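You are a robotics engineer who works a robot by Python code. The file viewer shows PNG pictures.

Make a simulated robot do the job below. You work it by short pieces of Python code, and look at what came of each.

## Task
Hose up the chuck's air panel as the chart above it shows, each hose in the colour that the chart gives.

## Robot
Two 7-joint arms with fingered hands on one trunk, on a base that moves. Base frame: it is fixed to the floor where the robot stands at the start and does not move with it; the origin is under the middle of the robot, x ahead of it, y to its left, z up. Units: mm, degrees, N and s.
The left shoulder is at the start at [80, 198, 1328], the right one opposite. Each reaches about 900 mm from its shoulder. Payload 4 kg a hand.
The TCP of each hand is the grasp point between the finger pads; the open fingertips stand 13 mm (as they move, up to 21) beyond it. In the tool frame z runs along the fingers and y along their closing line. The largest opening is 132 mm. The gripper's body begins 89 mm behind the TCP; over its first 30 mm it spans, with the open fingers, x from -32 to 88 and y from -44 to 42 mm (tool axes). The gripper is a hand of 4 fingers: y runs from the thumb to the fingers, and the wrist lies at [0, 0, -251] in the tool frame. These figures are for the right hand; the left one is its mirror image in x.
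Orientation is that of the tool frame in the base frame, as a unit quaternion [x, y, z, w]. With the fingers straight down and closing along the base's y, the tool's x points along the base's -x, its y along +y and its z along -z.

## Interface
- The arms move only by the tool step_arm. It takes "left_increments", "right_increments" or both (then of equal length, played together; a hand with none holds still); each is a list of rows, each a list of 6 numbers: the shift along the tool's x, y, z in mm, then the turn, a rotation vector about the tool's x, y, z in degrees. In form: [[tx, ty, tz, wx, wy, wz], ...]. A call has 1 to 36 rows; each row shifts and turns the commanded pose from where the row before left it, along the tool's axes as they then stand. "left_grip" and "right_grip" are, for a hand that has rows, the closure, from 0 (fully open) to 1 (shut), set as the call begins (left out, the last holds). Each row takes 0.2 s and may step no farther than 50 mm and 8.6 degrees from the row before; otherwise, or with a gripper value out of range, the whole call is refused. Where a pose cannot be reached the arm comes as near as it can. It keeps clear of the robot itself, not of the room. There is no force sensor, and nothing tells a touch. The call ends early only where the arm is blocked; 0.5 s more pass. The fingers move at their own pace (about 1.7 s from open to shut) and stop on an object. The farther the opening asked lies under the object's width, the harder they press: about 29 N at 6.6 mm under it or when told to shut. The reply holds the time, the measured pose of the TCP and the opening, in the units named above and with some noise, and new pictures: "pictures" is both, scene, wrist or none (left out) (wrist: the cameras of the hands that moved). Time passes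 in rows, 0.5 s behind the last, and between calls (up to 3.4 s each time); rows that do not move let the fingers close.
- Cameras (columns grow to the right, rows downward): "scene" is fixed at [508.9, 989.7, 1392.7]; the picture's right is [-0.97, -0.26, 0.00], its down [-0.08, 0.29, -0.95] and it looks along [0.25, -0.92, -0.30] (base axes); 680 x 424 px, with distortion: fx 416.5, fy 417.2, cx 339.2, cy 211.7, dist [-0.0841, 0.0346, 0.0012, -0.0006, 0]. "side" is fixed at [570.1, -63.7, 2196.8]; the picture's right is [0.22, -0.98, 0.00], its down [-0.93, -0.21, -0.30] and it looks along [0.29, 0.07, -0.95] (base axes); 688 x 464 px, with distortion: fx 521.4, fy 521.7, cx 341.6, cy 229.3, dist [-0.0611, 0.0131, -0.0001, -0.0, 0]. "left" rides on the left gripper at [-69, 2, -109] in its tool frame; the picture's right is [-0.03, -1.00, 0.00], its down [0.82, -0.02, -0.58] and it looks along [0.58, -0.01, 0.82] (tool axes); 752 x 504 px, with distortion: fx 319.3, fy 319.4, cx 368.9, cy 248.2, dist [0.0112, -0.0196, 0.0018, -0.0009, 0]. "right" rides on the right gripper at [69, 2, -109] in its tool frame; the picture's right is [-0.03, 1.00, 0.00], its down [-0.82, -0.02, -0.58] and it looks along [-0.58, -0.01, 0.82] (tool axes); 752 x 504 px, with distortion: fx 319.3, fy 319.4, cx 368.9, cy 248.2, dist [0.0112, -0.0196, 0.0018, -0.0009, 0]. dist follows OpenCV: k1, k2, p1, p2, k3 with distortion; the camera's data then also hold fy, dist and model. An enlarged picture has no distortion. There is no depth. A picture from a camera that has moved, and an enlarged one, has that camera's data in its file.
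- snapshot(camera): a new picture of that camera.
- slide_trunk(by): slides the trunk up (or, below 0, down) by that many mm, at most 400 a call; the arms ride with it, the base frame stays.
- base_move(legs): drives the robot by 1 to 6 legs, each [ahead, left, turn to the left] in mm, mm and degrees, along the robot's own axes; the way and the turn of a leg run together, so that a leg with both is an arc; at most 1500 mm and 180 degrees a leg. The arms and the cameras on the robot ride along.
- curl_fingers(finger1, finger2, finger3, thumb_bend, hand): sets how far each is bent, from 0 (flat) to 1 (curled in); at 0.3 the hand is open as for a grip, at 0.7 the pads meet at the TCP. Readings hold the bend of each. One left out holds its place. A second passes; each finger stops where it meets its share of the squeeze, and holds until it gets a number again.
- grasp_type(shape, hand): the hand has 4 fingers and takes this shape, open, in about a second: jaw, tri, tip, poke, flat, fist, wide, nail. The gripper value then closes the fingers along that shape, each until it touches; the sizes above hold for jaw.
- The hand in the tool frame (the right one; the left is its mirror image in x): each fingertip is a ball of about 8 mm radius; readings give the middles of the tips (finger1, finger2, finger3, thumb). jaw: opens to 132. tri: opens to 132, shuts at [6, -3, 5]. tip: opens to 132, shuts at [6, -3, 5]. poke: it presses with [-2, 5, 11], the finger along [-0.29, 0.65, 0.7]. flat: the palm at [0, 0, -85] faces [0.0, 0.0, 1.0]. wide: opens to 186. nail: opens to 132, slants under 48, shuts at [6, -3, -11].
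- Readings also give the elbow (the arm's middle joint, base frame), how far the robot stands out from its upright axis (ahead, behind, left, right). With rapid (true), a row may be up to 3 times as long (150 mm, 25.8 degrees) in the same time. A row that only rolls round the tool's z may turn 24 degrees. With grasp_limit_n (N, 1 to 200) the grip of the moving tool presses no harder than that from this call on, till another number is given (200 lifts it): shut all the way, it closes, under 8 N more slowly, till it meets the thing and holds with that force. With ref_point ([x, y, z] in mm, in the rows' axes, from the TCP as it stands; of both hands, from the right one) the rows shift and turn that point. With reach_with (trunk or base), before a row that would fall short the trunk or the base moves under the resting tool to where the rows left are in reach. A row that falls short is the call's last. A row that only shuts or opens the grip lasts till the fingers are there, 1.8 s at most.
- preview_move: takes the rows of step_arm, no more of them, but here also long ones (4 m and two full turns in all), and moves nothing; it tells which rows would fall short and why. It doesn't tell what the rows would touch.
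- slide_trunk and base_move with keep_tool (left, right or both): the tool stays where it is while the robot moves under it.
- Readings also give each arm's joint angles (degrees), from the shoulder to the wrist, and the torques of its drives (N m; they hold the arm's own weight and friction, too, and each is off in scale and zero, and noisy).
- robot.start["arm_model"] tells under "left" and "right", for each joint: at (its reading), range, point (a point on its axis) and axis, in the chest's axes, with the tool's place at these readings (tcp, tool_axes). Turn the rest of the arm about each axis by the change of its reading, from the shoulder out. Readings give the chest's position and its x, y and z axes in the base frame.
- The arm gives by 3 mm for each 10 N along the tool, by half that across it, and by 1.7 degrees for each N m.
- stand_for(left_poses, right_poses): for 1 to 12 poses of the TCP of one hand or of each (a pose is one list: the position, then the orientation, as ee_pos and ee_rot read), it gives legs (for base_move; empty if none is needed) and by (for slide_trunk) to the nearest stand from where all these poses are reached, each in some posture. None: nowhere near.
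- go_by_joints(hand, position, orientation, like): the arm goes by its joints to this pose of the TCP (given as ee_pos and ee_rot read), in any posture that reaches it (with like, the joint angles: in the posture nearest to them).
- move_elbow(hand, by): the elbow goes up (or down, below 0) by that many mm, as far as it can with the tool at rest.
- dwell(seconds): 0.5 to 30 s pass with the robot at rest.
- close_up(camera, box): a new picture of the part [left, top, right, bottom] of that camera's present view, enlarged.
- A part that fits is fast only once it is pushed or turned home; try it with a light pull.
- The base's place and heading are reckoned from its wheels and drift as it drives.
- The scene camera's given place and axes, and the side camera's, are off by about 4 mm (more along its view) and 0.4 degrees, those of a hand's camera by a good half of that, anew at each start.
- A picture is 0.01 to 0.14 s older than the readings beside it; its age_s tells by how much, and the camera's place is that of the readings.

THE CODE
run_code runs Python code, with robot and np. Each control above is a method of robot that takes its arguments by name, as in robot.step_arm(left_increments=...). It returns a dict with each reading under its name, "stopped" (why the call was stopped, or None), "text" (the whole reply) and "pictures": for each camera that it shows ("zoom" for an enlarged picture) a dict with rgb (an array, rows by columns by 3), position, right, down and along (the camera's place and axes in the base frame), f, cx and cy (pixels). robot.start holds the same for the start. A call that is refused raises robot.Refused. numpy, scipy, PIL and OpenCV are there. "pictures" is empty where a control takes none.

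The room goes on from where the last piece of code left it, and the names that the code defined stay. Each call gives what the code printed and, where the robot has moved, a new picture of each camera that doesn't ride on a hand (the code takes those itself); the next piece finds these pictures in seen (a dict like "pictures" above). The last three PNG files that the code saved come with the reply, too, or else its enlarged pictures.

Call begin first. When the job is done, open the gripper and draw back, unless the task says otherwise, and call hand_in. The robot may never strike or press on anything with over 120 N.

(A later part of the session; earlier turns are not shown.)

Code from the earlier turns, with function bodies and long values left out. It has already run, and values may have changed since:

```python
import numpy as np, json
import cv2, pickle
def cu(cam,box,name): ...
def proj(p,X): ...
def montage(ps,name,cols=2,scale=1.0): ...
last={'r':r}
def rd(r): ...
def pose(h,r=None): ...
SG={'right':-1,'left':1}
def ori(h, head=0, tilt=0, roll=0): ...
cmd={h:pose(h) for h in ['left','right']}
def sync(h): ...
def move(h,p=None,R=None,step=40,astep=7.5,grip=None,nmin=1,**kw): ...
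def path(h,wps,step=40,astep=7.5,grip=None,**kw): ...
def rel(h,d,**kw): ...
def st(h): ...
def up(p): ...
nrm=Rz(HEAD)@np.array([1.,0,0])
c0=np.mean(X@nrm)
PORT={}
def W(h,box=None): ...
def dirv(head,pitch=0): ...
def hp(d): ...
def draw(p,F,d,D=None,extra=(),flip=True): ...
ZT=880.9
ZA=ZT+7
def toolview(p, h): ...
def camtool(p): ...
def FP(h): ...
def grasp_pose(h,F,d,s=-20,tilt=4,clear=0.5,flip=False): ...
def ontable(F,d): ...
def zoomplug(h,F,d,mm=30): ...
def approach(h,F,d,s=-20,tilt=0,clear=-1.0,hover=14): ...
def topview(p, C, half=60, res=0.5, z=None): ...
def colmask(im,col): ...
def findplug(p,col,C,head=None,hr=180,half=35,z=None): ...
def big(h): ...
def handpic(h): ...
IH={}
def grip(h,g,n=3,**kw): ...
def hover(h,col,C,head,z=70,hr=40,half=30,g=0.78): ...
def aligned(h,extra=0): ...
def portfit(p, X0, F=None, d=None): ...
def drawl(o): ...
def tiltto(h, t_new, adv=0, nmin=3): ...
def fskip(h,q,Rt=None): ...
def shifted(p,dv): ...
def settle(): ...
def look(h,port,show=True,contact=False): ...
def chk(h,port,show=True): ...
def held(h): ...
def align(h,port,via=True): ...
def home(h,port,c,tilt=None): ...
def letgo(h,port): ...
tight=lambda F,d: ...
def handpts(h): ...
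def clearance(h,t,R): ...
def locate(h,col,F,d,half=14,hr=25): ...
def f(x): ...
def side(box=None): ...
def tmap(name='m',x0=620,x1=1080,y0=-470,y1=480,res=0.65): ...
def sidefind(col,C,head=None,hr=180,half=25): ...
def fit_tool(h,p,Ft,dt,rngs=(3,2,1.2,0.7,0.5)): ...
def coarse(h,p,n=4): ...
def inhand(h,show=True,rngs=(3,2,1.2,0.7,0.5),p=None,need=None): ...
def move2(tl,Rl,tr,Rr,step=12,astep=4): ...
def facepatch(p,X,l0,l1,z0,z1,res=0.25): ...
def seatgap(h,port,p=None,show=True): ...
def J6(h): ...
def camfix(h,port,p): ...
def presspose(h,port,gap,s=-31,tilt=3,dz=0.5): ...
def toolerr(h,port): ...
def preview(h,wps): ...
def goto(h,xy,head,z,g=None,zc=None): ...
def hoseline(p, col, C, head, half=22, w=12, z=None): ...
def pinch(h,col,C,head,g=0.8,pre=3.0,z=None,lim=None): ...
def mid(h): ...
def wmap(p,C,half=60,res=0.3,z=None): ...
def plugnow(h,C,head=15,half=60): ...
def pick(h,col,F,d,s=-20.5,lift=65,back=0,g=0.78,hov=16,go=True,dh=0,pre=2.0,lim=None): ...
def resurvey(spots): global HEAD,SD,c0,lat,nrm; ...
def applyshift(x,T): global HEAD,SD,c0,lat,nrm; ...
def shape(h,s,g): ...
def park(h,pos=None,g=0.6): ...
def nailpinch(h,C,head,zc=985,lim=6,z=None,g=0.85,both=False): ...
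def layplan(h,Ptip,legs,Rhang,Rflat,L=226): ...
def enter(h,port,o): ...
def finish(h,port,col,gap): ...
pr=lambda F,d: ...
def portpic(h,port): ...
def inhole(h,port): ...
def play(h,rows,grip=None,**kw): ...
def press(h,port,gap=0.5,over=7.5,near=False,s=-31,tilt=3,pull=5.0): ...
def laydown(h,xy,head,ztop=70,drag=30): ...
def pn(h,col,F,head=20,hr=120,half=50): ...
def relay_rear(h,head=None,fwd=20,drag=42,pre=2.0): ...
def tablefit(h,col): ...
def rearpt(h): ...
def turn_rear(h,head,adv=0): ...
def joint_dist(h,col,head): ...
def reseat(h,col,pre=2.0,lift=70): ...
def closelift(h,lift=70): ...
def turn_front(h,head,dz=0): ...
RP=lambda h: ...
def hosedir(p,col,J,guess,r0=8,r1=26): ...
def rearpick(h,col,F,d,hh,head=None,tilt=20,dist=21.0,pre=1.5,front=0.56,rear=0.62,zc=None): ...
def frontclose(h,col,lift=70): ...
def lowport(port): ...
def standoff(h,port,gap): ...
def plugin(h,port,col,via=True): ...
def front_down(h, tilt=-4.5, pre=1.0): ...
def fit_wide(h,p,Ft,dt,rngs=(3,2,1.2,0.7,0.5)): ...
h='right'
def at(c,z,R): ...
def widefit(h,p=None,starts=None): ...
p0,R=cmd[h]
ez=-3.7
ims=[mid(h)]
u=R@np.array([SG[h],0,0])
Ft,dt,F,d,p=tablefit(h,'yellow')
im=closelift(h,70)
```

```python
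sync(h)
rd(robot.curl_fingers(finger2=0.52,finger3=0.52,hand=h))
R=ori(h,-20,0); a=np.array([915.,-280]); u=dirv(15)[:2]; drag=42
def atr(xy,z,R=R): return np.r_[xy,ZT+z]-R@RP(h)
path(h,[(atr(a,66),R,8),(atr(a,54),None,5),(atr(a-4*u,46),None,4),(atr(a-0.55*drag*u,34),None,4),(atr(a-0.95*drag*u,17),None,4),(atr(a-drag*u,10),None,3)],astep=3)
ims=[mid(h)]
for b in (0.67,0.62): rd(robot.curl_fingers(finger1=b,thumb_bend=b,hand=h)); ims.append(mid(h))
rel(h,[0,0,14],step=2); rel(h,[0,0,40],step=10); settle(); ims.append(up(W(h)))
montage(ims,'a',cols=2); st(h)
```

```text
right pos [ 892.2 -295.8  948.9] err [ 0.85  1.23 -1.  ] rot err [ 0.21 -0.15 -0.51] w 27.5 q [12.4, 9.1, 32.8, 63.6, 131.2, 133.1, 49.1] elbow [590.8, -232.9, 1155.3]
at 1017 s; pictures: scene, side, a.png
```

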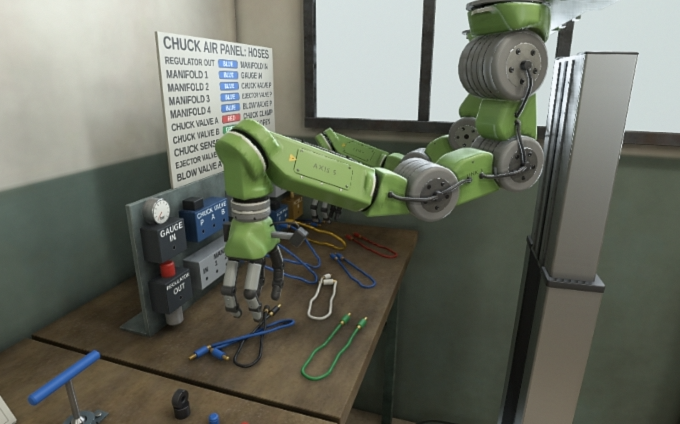

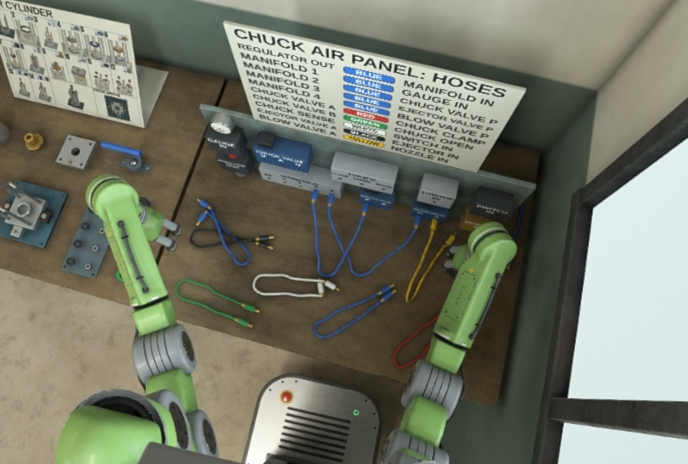

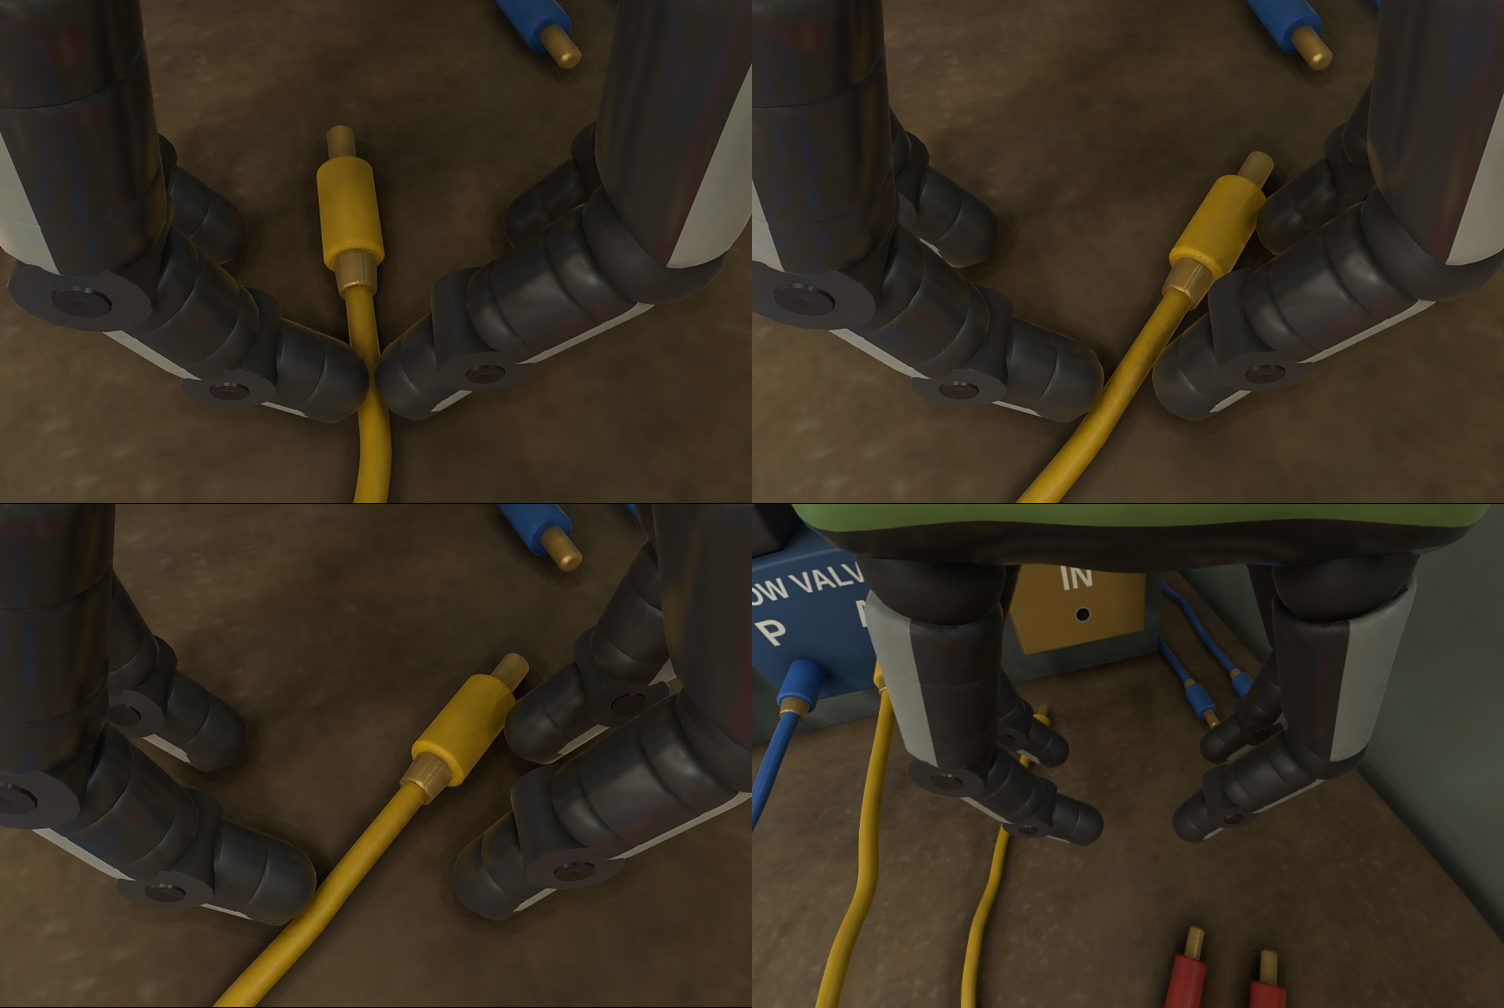

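```python
R=ori(h,-25,0); move(h,[895,-262,975],R,step=15); shape(h,'nail',0.80); settle()
F,d,p=pn(h,'yellow',[965,-265,ZA],head=-30,hr=40,half=30)
p,F,d,inl=locate(h,'yellow',F,d); print(F,hp(d),inl,'face dist',c0-F@nrm)
print(last['r'][h+'_fingertips'],last['r'][h+'_width'])
montage([draw(p,F,d),up(W(h))],'a',cols=2)
print({k:PORT[k] for k in ('BVA','NOZ','SW')})
```

```text
plug [ 990.99 -238.45] -2 0.53
[1008.16 -242.11  887.73] (np.float64(-16.183592910517895), np.float64(0.7281559211667435)) 0.56 face dist 1.353762328219318
[[17.3, 21.0, -10.4], [-17.9, 21.0, -11.2], [-17.4, -21.2, -11.4], [18.1, -21.0, -11.4]] 25.2
{'BVA': array([1011.27, -206.07,  955.85]), 'NOZ': array([1006.27, -308.92,  955.85]), 'SW': array([1006.27, -308.92, 1070.9 ])}
at 1027 s; pictures: scene, side, a.png
```

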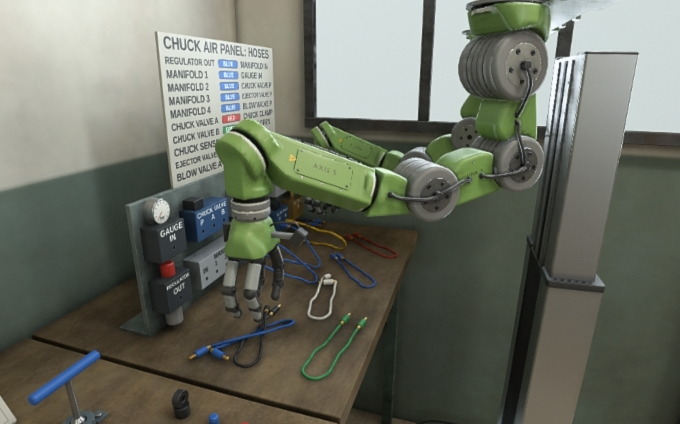

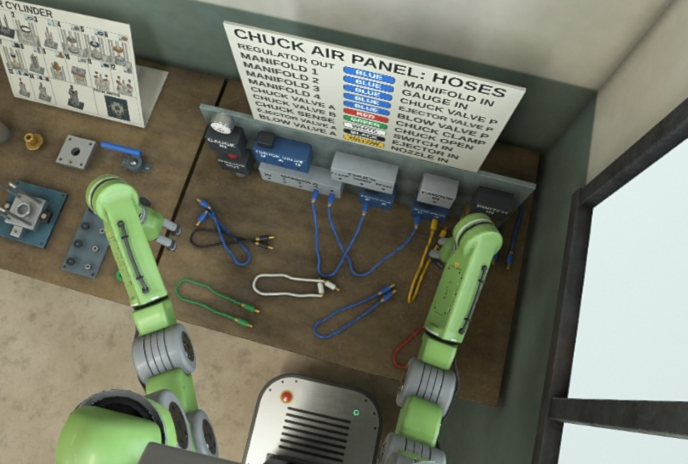

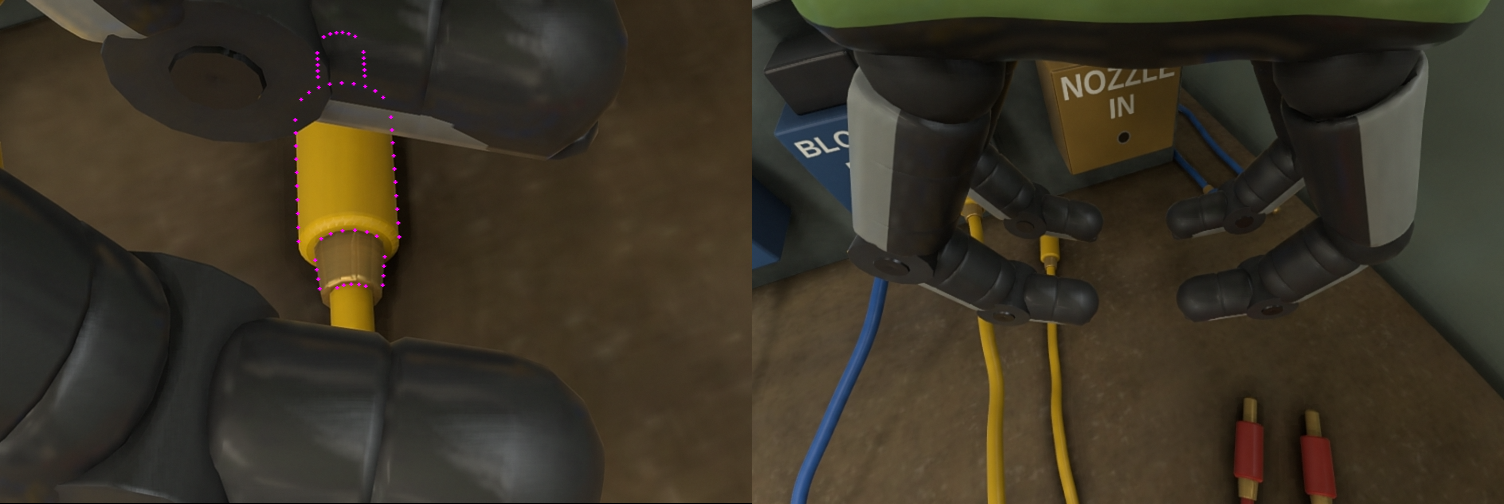

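```python
shape(h,'nail',0.72)
move(h,[850,-300,975],ori(h,10,0),step=20); settle(); pa=W(h)
move(h,[850,-340,1000],ori(h,0,0),step=20); settle()
tmap('m',x0=740,x1=1060,y0=-400,y1=-60,res=0.45)
montage([wmap(pa,[900,-220,ZA],half=120,res=0.35),up(pa)],'a',cols=2)
cu('scene',[270,185,390,260],'b')
```

```text
at 1032 s; pictures: scene, side, m.png, a.png, b.png
```

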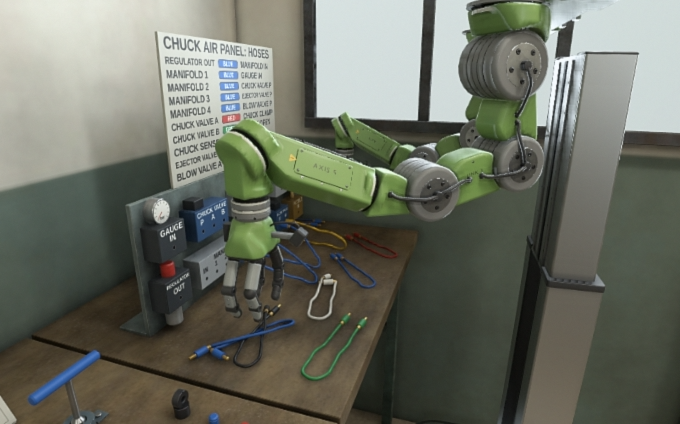

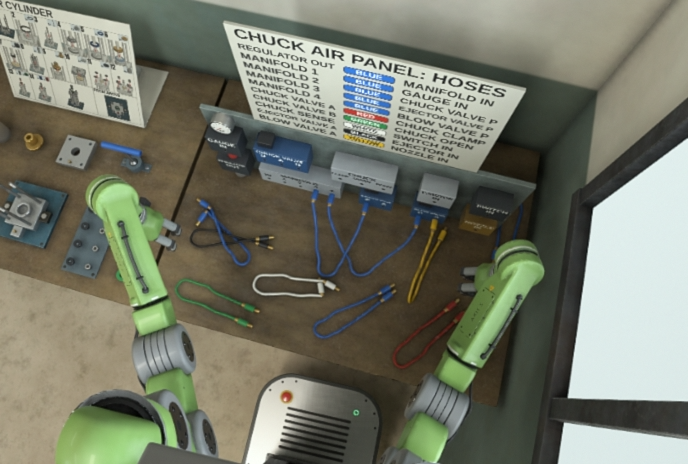

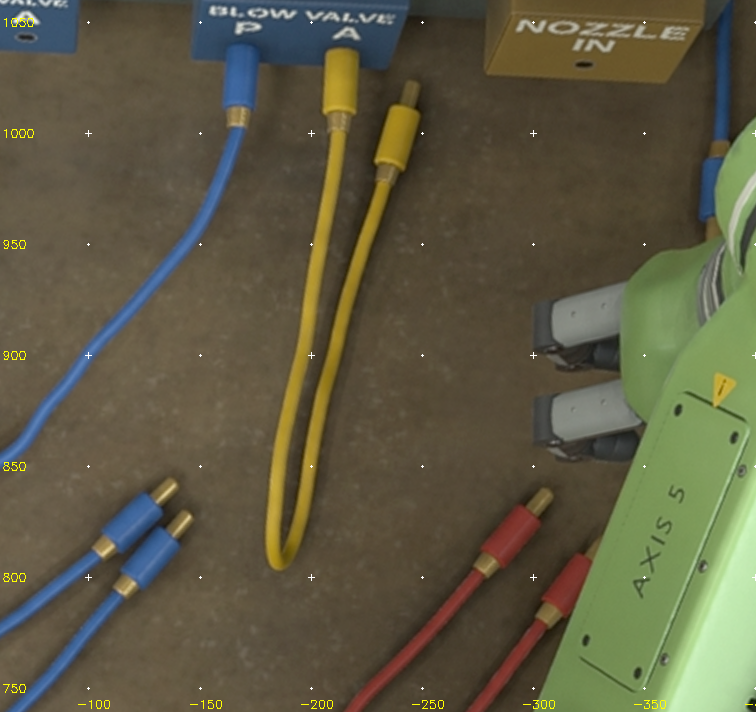

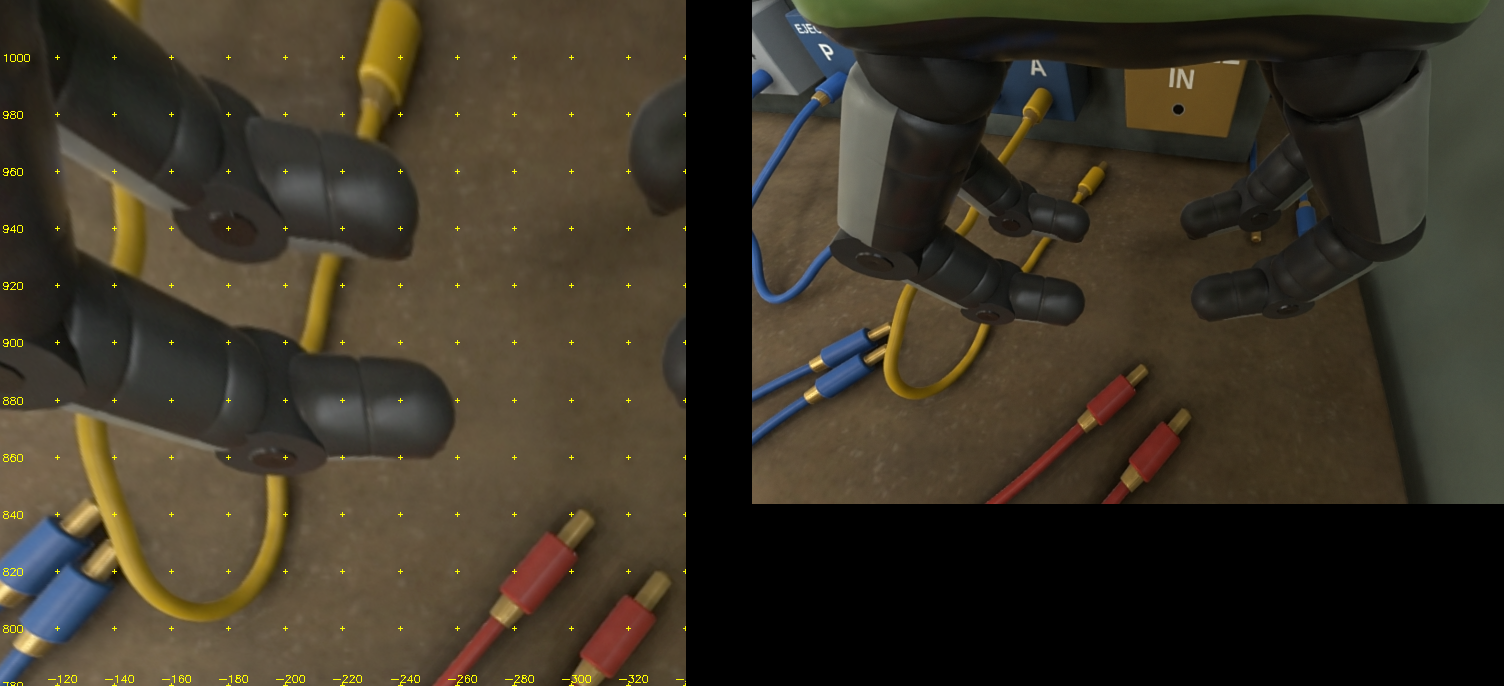

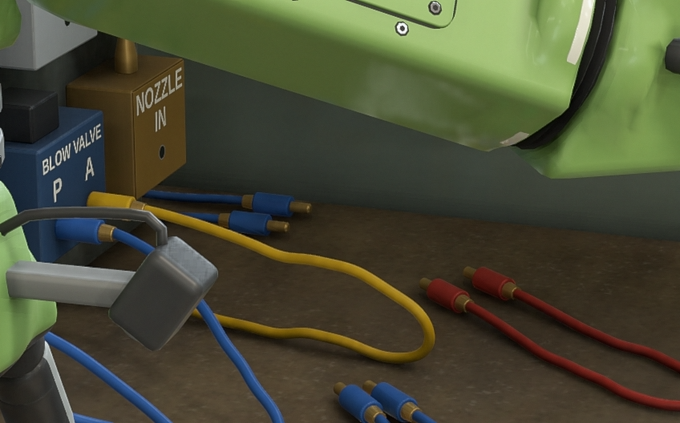

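```python
shape(h,'nail',0.83); R=ori(h,-15,0)
path(h,[([895,-300,ZT+60],R,20),([895,-290,ZT+9],None,12),([906,-215,ZT+9],None,8)]); settle()
p=W(h); tt,_=camtool(p); print(tt,cmd[h][0])
montage([wmap(p,[915,-210,ZA],half=75,res=0.3),up(p)],'a',cols=2)
```

```text
[ 906.68 -214.47  890.21] [ 906.  -215.   889.9]
at 1039 s; pictures: scene, side, a.png
```

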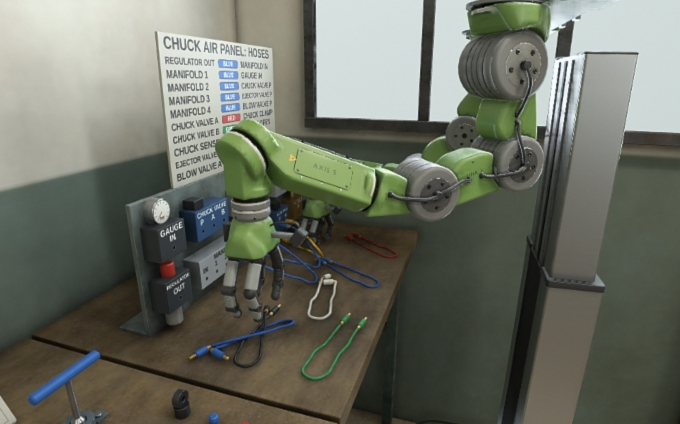

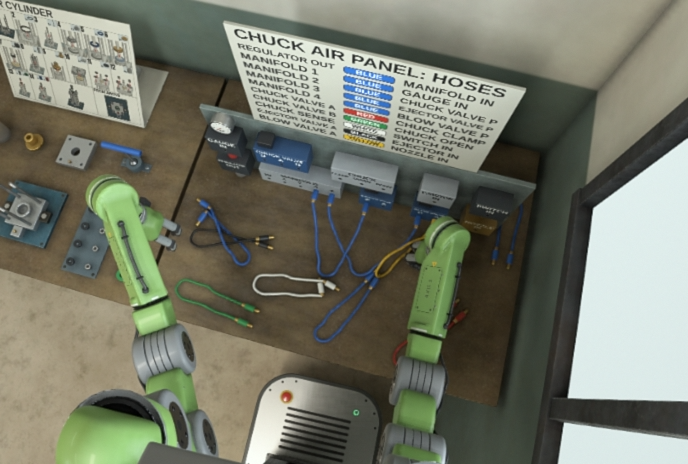

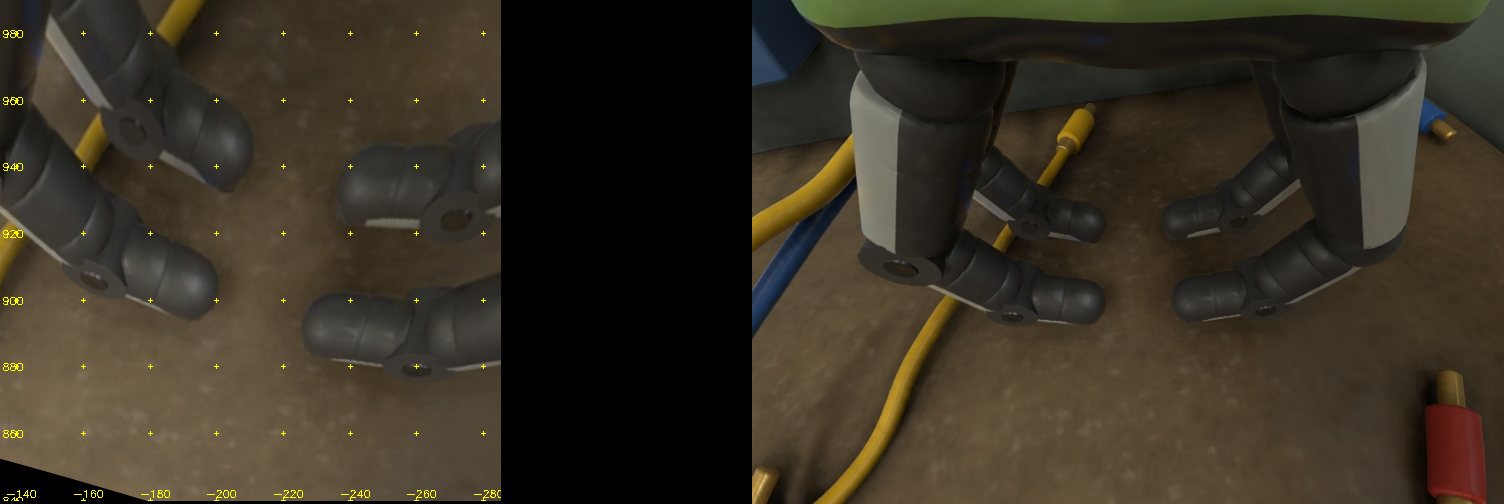

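```python
path(h,[([895,-280,ZT+9],None,10),([880,-300,ZT+70],None,15),([850,-340,1000],ori(h,0,0),20)]); rd(robot.dwell(seconds=1.5))
tmap('m',x0=740,x1=1060,y0=-400,y1=-20,res=0.5)
cu('scene',[270,195,390,290],'b')
```

```text
at 1045 s; pictures: scene, side, m.png, b.png
```

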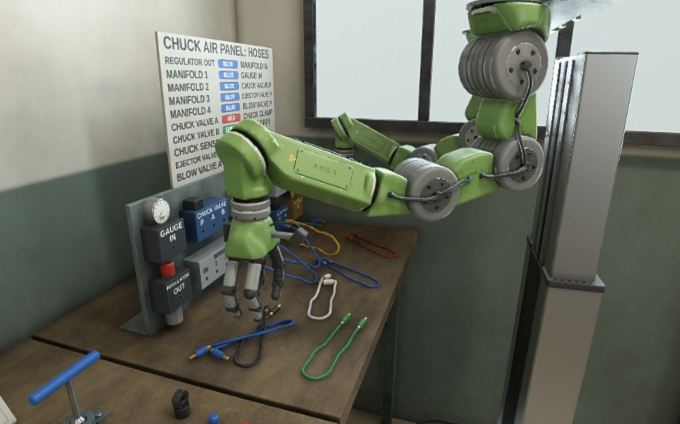

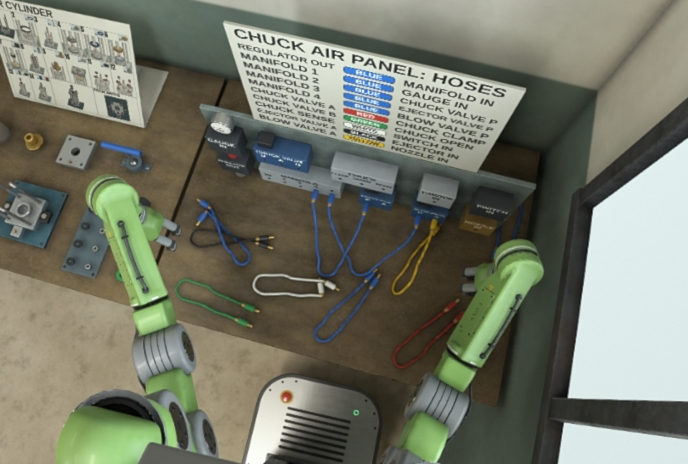

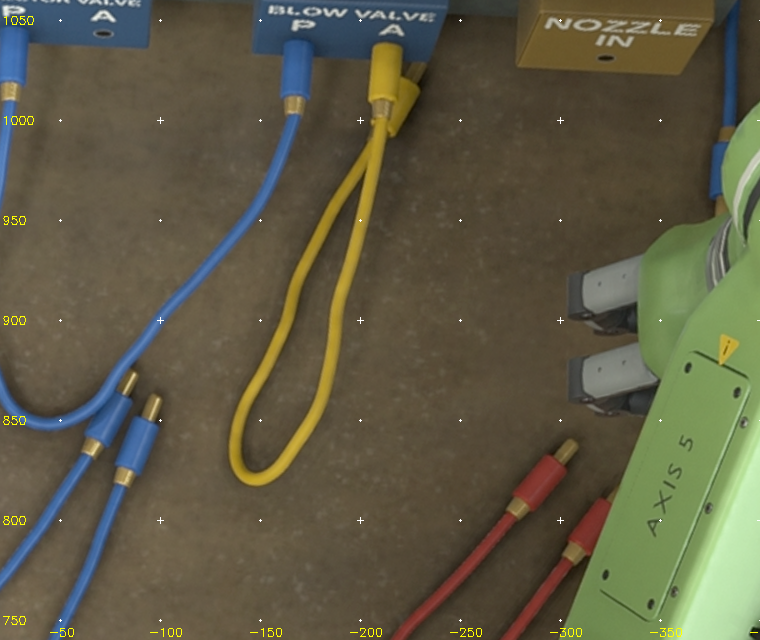

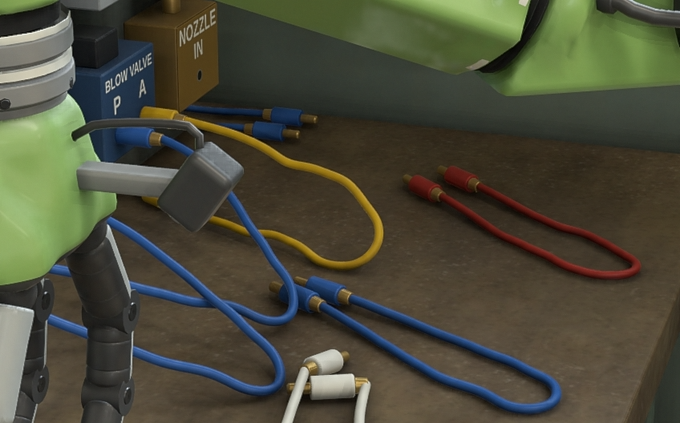

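```python
shape(h,'nail',0.3)
vs=[]
for pos,hd in [([850,-270,1010],25),([835,-190,1010],-10),([850,-100,1010],-40)]:
    move(h,pos,ori(h,hd,0),step=25); settle(); vs.append(W(h))
def carve(col,vs,x0,x1,y0,y1,z0=ZT+1,z1=985,dx=10,need=None):
    Ms=[cv2.dilate(colmask(p['rgb'],col).astype(np.uint8),np.ones((2,2),np.uint8)) for p in vs]; out=[]
    from scipy import ndimage as ni
    ys=np.arange(y0,y1,1.0); zs=np.arange(z0,z1,1.0); Y,Zz=np.meshgrid(ys,zs,indexing='ij')
    for x in np.arange(x0,x1+.1,dx):
        P=np.c_[np.full(Y.size,x),Y.ravel(),Zz.ravel()]; s=np.zeros(len(P))
        for p,M in zip(vs,Ms):
            uv=np.rint(proj(p,P)).astype(int); ok=(uv[:,0]>=0)&(uv[:,0]<M.shape[1])&(uv[:,1]>=0)&(uv[:,1]<M.shape[0])
            s[ok]+=M[uv[ok,1],uv[ok,0]]
        s=s.reshape(Y.shape); L,n=ni.label(s>=(need or len(vs))); row=[(round(Y[L==k].mean()),round(Zz[L==k].mean()-ZT),int((L==k).sum())) for k in range(1,n+1) if (L==k).sum()>5]
        print(x,row); out.append((x,row))
    return out
carve('yellow',vs+[side([370,205,460,305])],810,980,-240,-110,need=4); print(); carve('yellow',vs+[side([370,205,460,305])],810,980,-240,-110,need=3)
montage([up(v) for v in vs],'a',cols=2,scale=0.8)
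```

```text
810.0 []
820.0 []
830.0 []
840.0 []
850.0 []
860.0 []
870.0 [(-182, 56, 24)]
880.0 [(-185, 52, 9), (-182, 59, 32)]
890.0 [(-183, 59, 31)]
900.0 [(-186, 63, 36)]
910.0 [(-189, 66, 36)]
920.0 [(-192, 70, 31)]
930.0 [(-194, 72, 34)]
940.0 [(-196, 73, 31), (-180, 12, 41)]
950.0 [(-198, 75, 32), (-185, 12, 46)]
960.0 [(-200, 75, 33), (-190, 11, 47)]
970.0 [(-202, 77, 32), (-197, 11, 43)]
980.0 [(-203, 12, 46)]

810.0 []
820.0 [(-143, 13, 41)]
830.0 []
840.0 []
850.0 [(-177, 53, 34)]
860.0 [(-179, 55, 30), (-144, 6, 47)]
870.0 [(-182, 56, 66), (-150, 11, 67)]
880.0 [(-183, 55, 107), (-155, 16, 42)]
890.0 [(-184, 46, 28), (-184, 60, 69), (-159, 15, 61)]
900.0 [(-186, 64, 89), (-185, 41, 20), (-163, 13, 32)]
910.0 [(-189, 67, 85), (-188, 39, 15), (-166, 12, 36)]
920.0 [(-192, 70, 70), (-169, 11, 37)]
930.0 [(-194, 72, 91), (-193, 35, 7), (-175, 13, 47)]
940.0 [(-197, 74, 87), (-179, 13, 82)]
950.0 [(-198, 75, 76), (-185, 11, 97)]
960.0 [(-200, 76, 92), (-191, 10, 110)]
970.0 [(-204, 22, 10), (-202, 77, 75), (-197, 14, 155), (-198, 40, 16)]
980.0 [(-203, 11, 86), (-204, 33, 46), (-203, 85, 12), (-197, 92, 8)]
at 1054 s; pictures: scene, side, a.png
```

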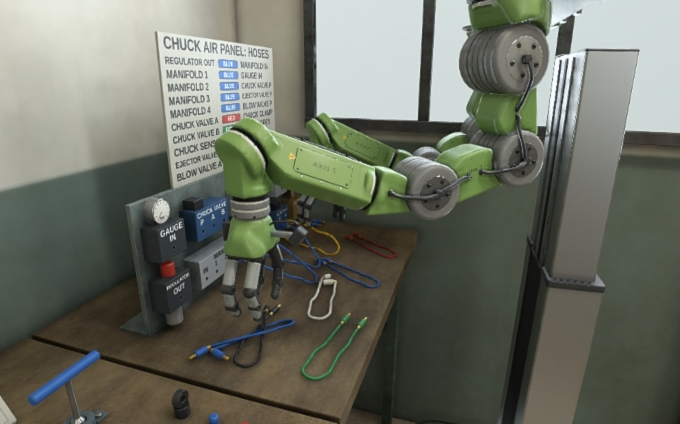

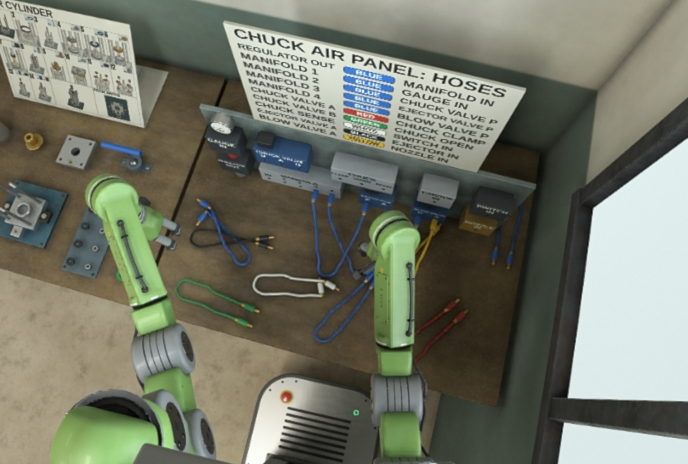

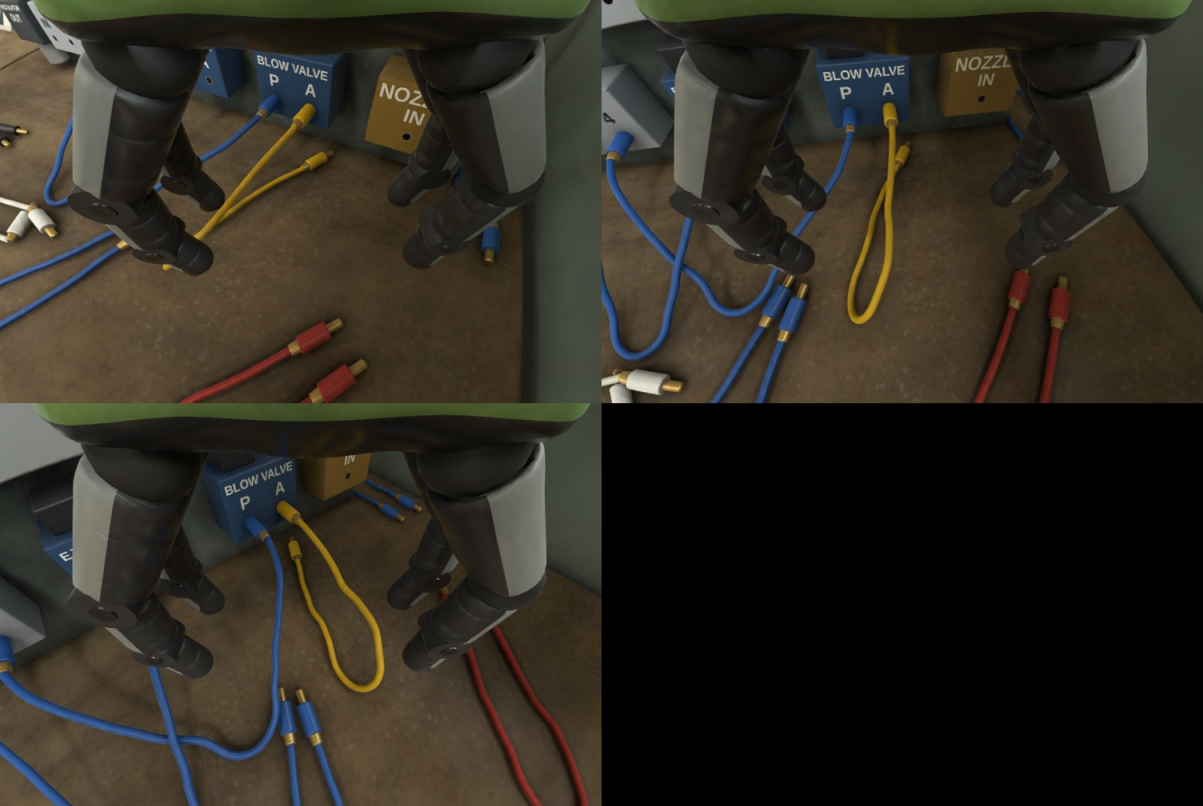

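```python
shape(h,'nail',0.42); print(last['r'][h+'_fingertips'])
A=np.array([977.,-203]); 
def sw(th,z,rad=98,off=30):
    u=dirv(th)[:2]; l=np.array([-u[1],u[0]]); return np.r_[A-rad*u-off*l,ZT+z],ori(h,th,0)
t,R=sw(-27,120); print(t); path(h,[(t,R,25),(sw(-27,15)[0],None,12)]); ims=[up(W(h))]
path(h,[sw(th,14.5)+(6,) for th in (-20,-10,0,10,20,27)]); ims.append(up(W(h)))
montage(ims,'a',cols=2)
```

```text
[[18.4, 46.3, 4.9], [-18.1, 45.4, 5.1], [-18.2, -46.0, 5.3], [18.2, -45.4, 4.7]]
[ 876.06 -185.24 1000.9 ]
at 1064 s; pictures: scene, side, a.png
```

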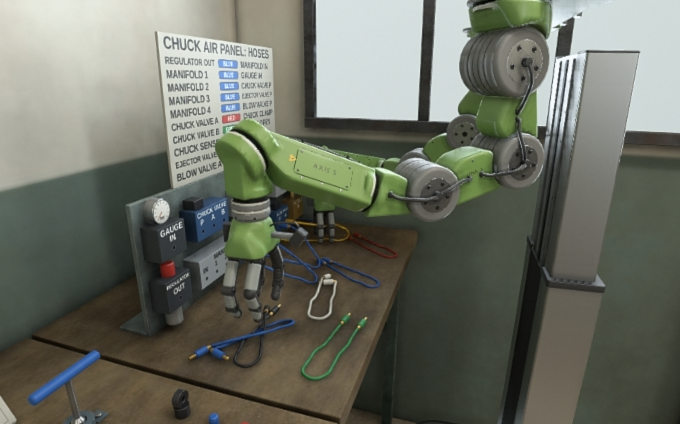

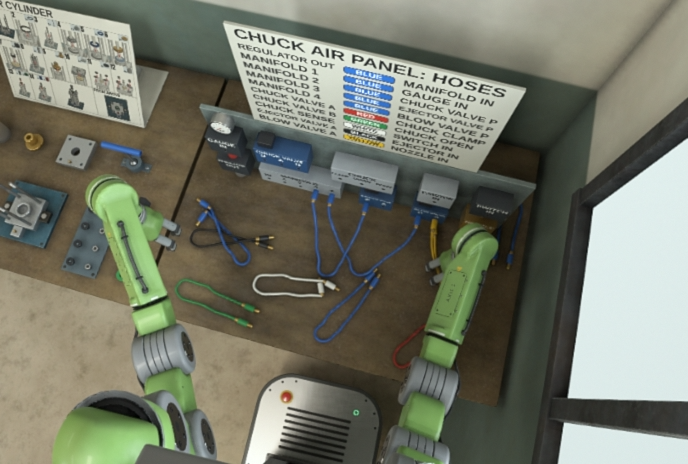

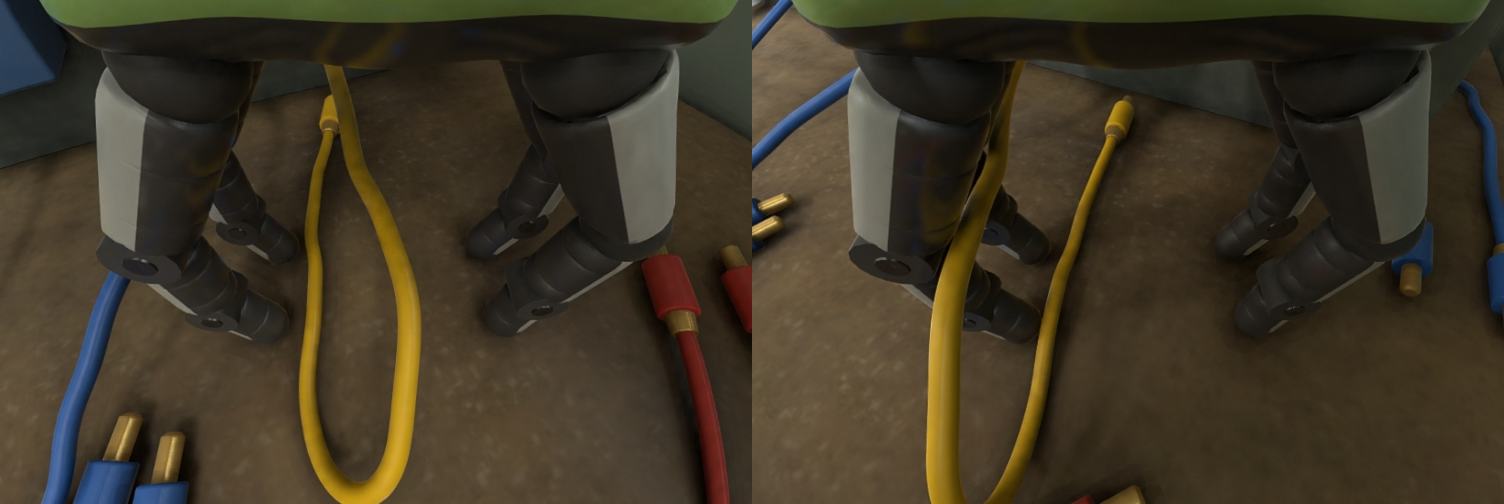

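```python
t,R=cmd[h]; u=dirv(27); l=np.array([-u[1],u[0],0])
path(h,[(t+22*l+[0,0,4],None,6),(t+22*l+[0,0,115],None,15)]); shape(h,'nail',0.3)
def views(h,lst):
    vs=[]
    for pos,hd in lst:
        move(h,pos,ori(h,hd,0),step=25); settle(); vs.append(W(h))
    return vs
vs=views(h,[([860,-320,1010],40),([845,-250,1010],15),([840,-170,1010],-20)])
carve('yellow',vs+[side([385,205,475,305])],810,980,-300,-160,need=3)
montage([up(v) for v in vs],'a',cols=2,scale=0.8)
```

```text
810.0 []
820.0 []
830.0 []
840.0 [(-212, 5, 33), (-184, 52, 29)]
850.0 [(-212, 7, 40)]
860.0 [(-211, 9, 40)]
870.0 [(-211, 10, 38)]
880.0 [(-212, 11, 38), (-197, 67, 7), (-191, 59, 34)]
890.0 [(-213, 11, 37), (-193, 59, 32)]
900.0 [(-215, 9, 41), (-194, 60, 24)]
910.0 [(-217, 7, 37), (-194, 64, 28)]
920.0 [(-217, 6, 33), (-195, 66, 31)]
930.0 [(-218, 7, 32), (-202, 76, 10), (-197, 69, 34)]
940.0 [(-219, 7, 33), (-200, 72, 43)]
950.0 [(-221, 8, 36), (-201, 73, 31)]
960.0 [(-222, 9, 36), (-202, 75, 30)]
970.0 [(-224, 9, 45), (-203, 75, 29)]
980.0 [(-224, 8, 32)]
at 1076 s; pictures: scene, side, a.png
```

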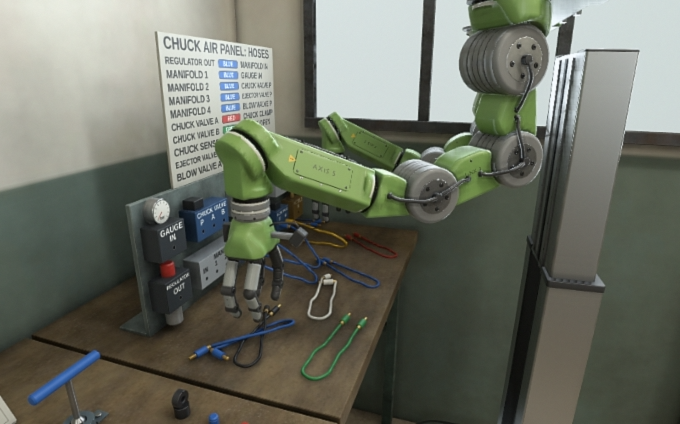

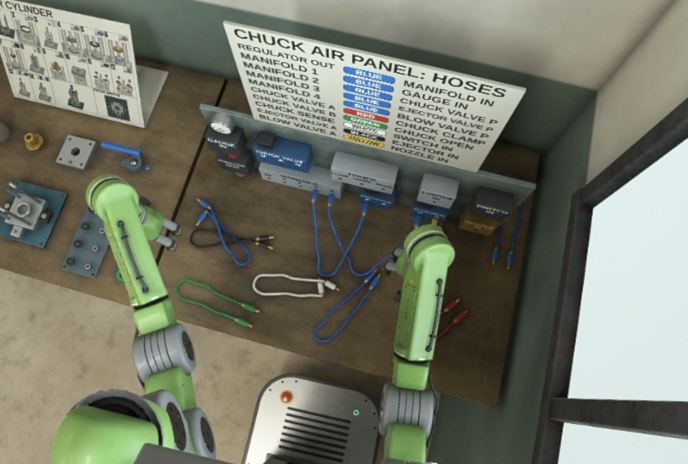

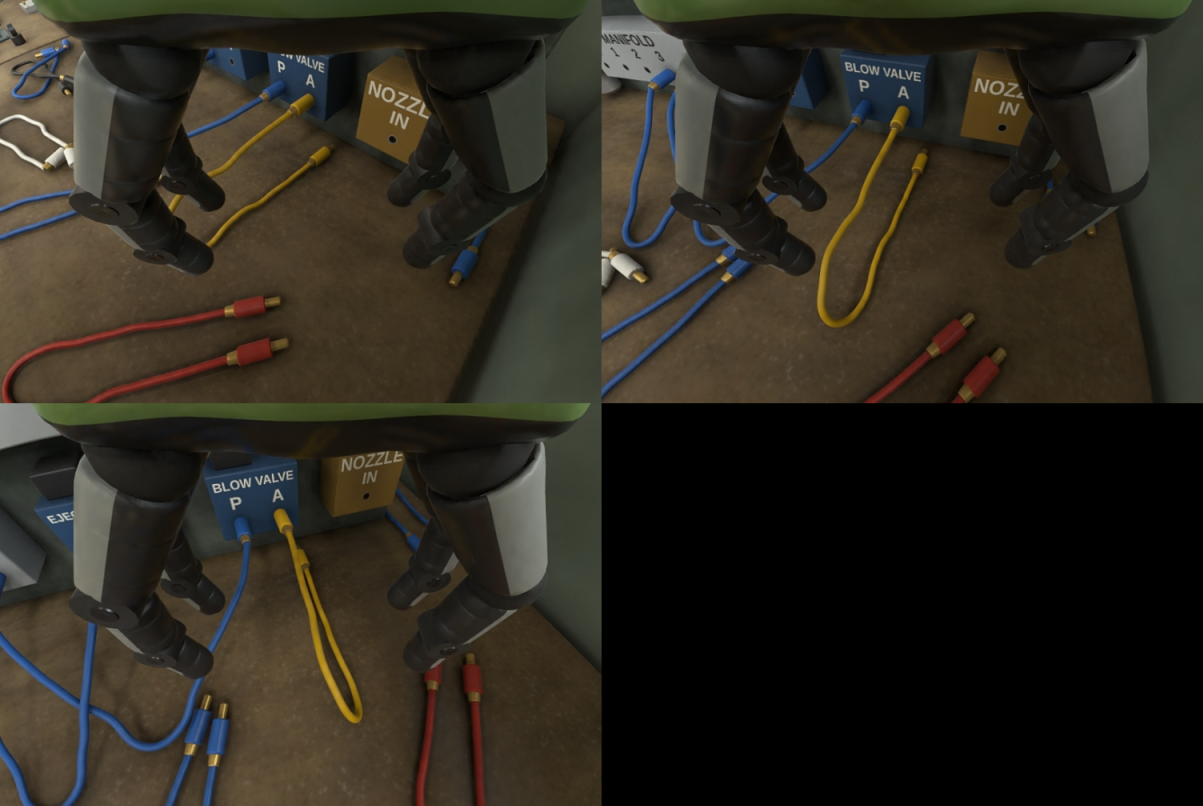

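```python
R=ori(h,-6,0); move(h,[900,-226,ZT+95],R,step=25); shape(h,'nail',0.84)
path(h,[([900,-226,ZT+60],None,10),([900,-217,ZT+30],None,6),([900,-216,ZT+17],None,5)]); settle(); p=W(h)
montage([wmap(p,[915,-215,ZA],half=75,res=0.3),up(p)],'a',cols=2); cu('scene',[270,195,390,290],'b')
```

```text
at 1084 s; pictures: scene, side, a.png, b.png
```

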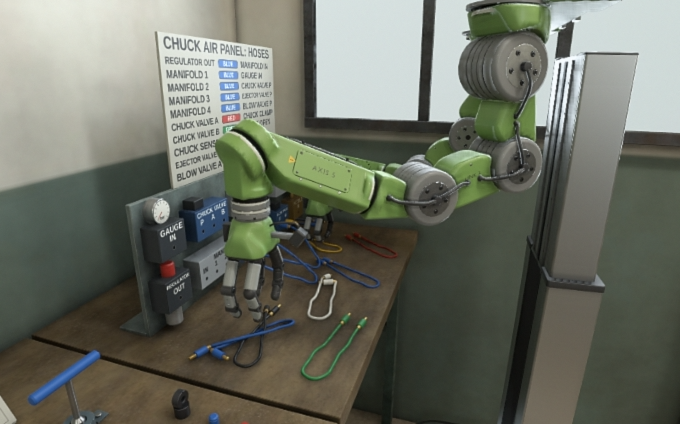

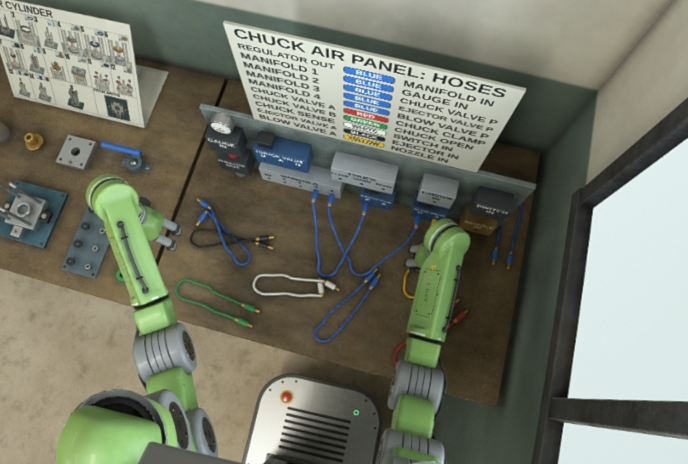

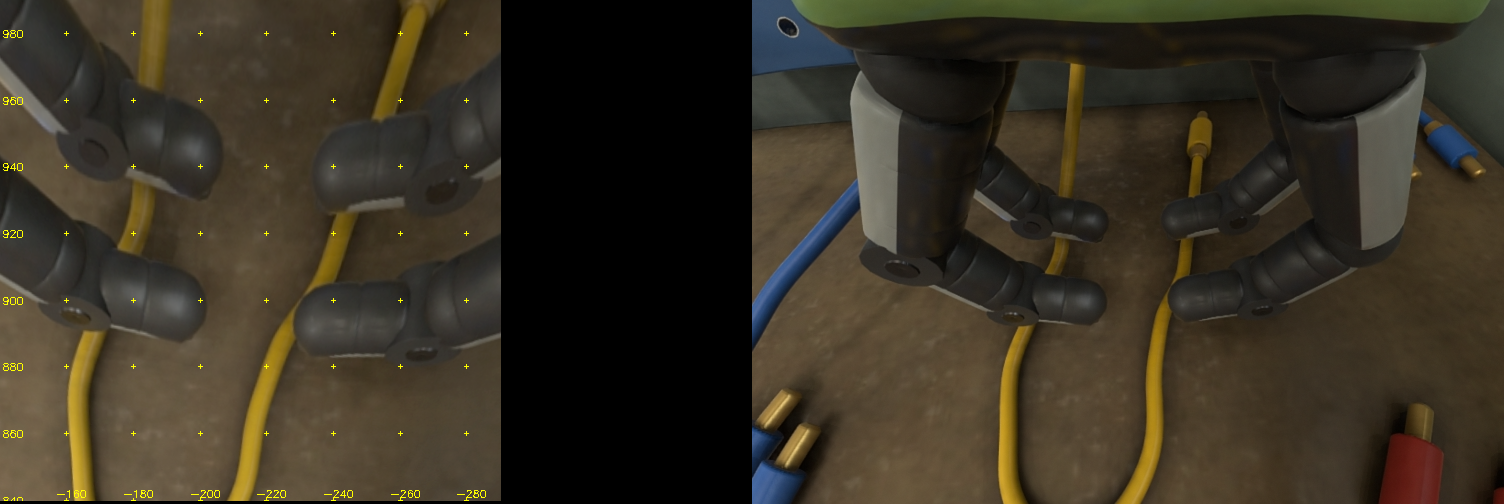

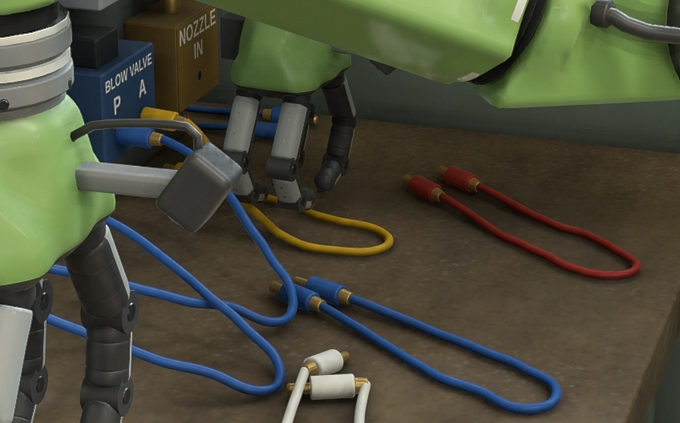

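```python
R=ori(h,-22,0); move(h,[906,-234,ZT+14],R,step=4,astep=4); settle(); p=W(h)
C,hd,n=hoseline(p,'yellow',[906,-236,ZA],-22,half=45,w=16); print(C,hd,n)
montage([wmap(p,[915,-235,ZA],half=75,res=0.3),up(p)],'a',cols=2)
```

```text
[ 900.46 -249.71] -35.29443992834952 573
at 1086 s; pictures: scene, side, a.png
```

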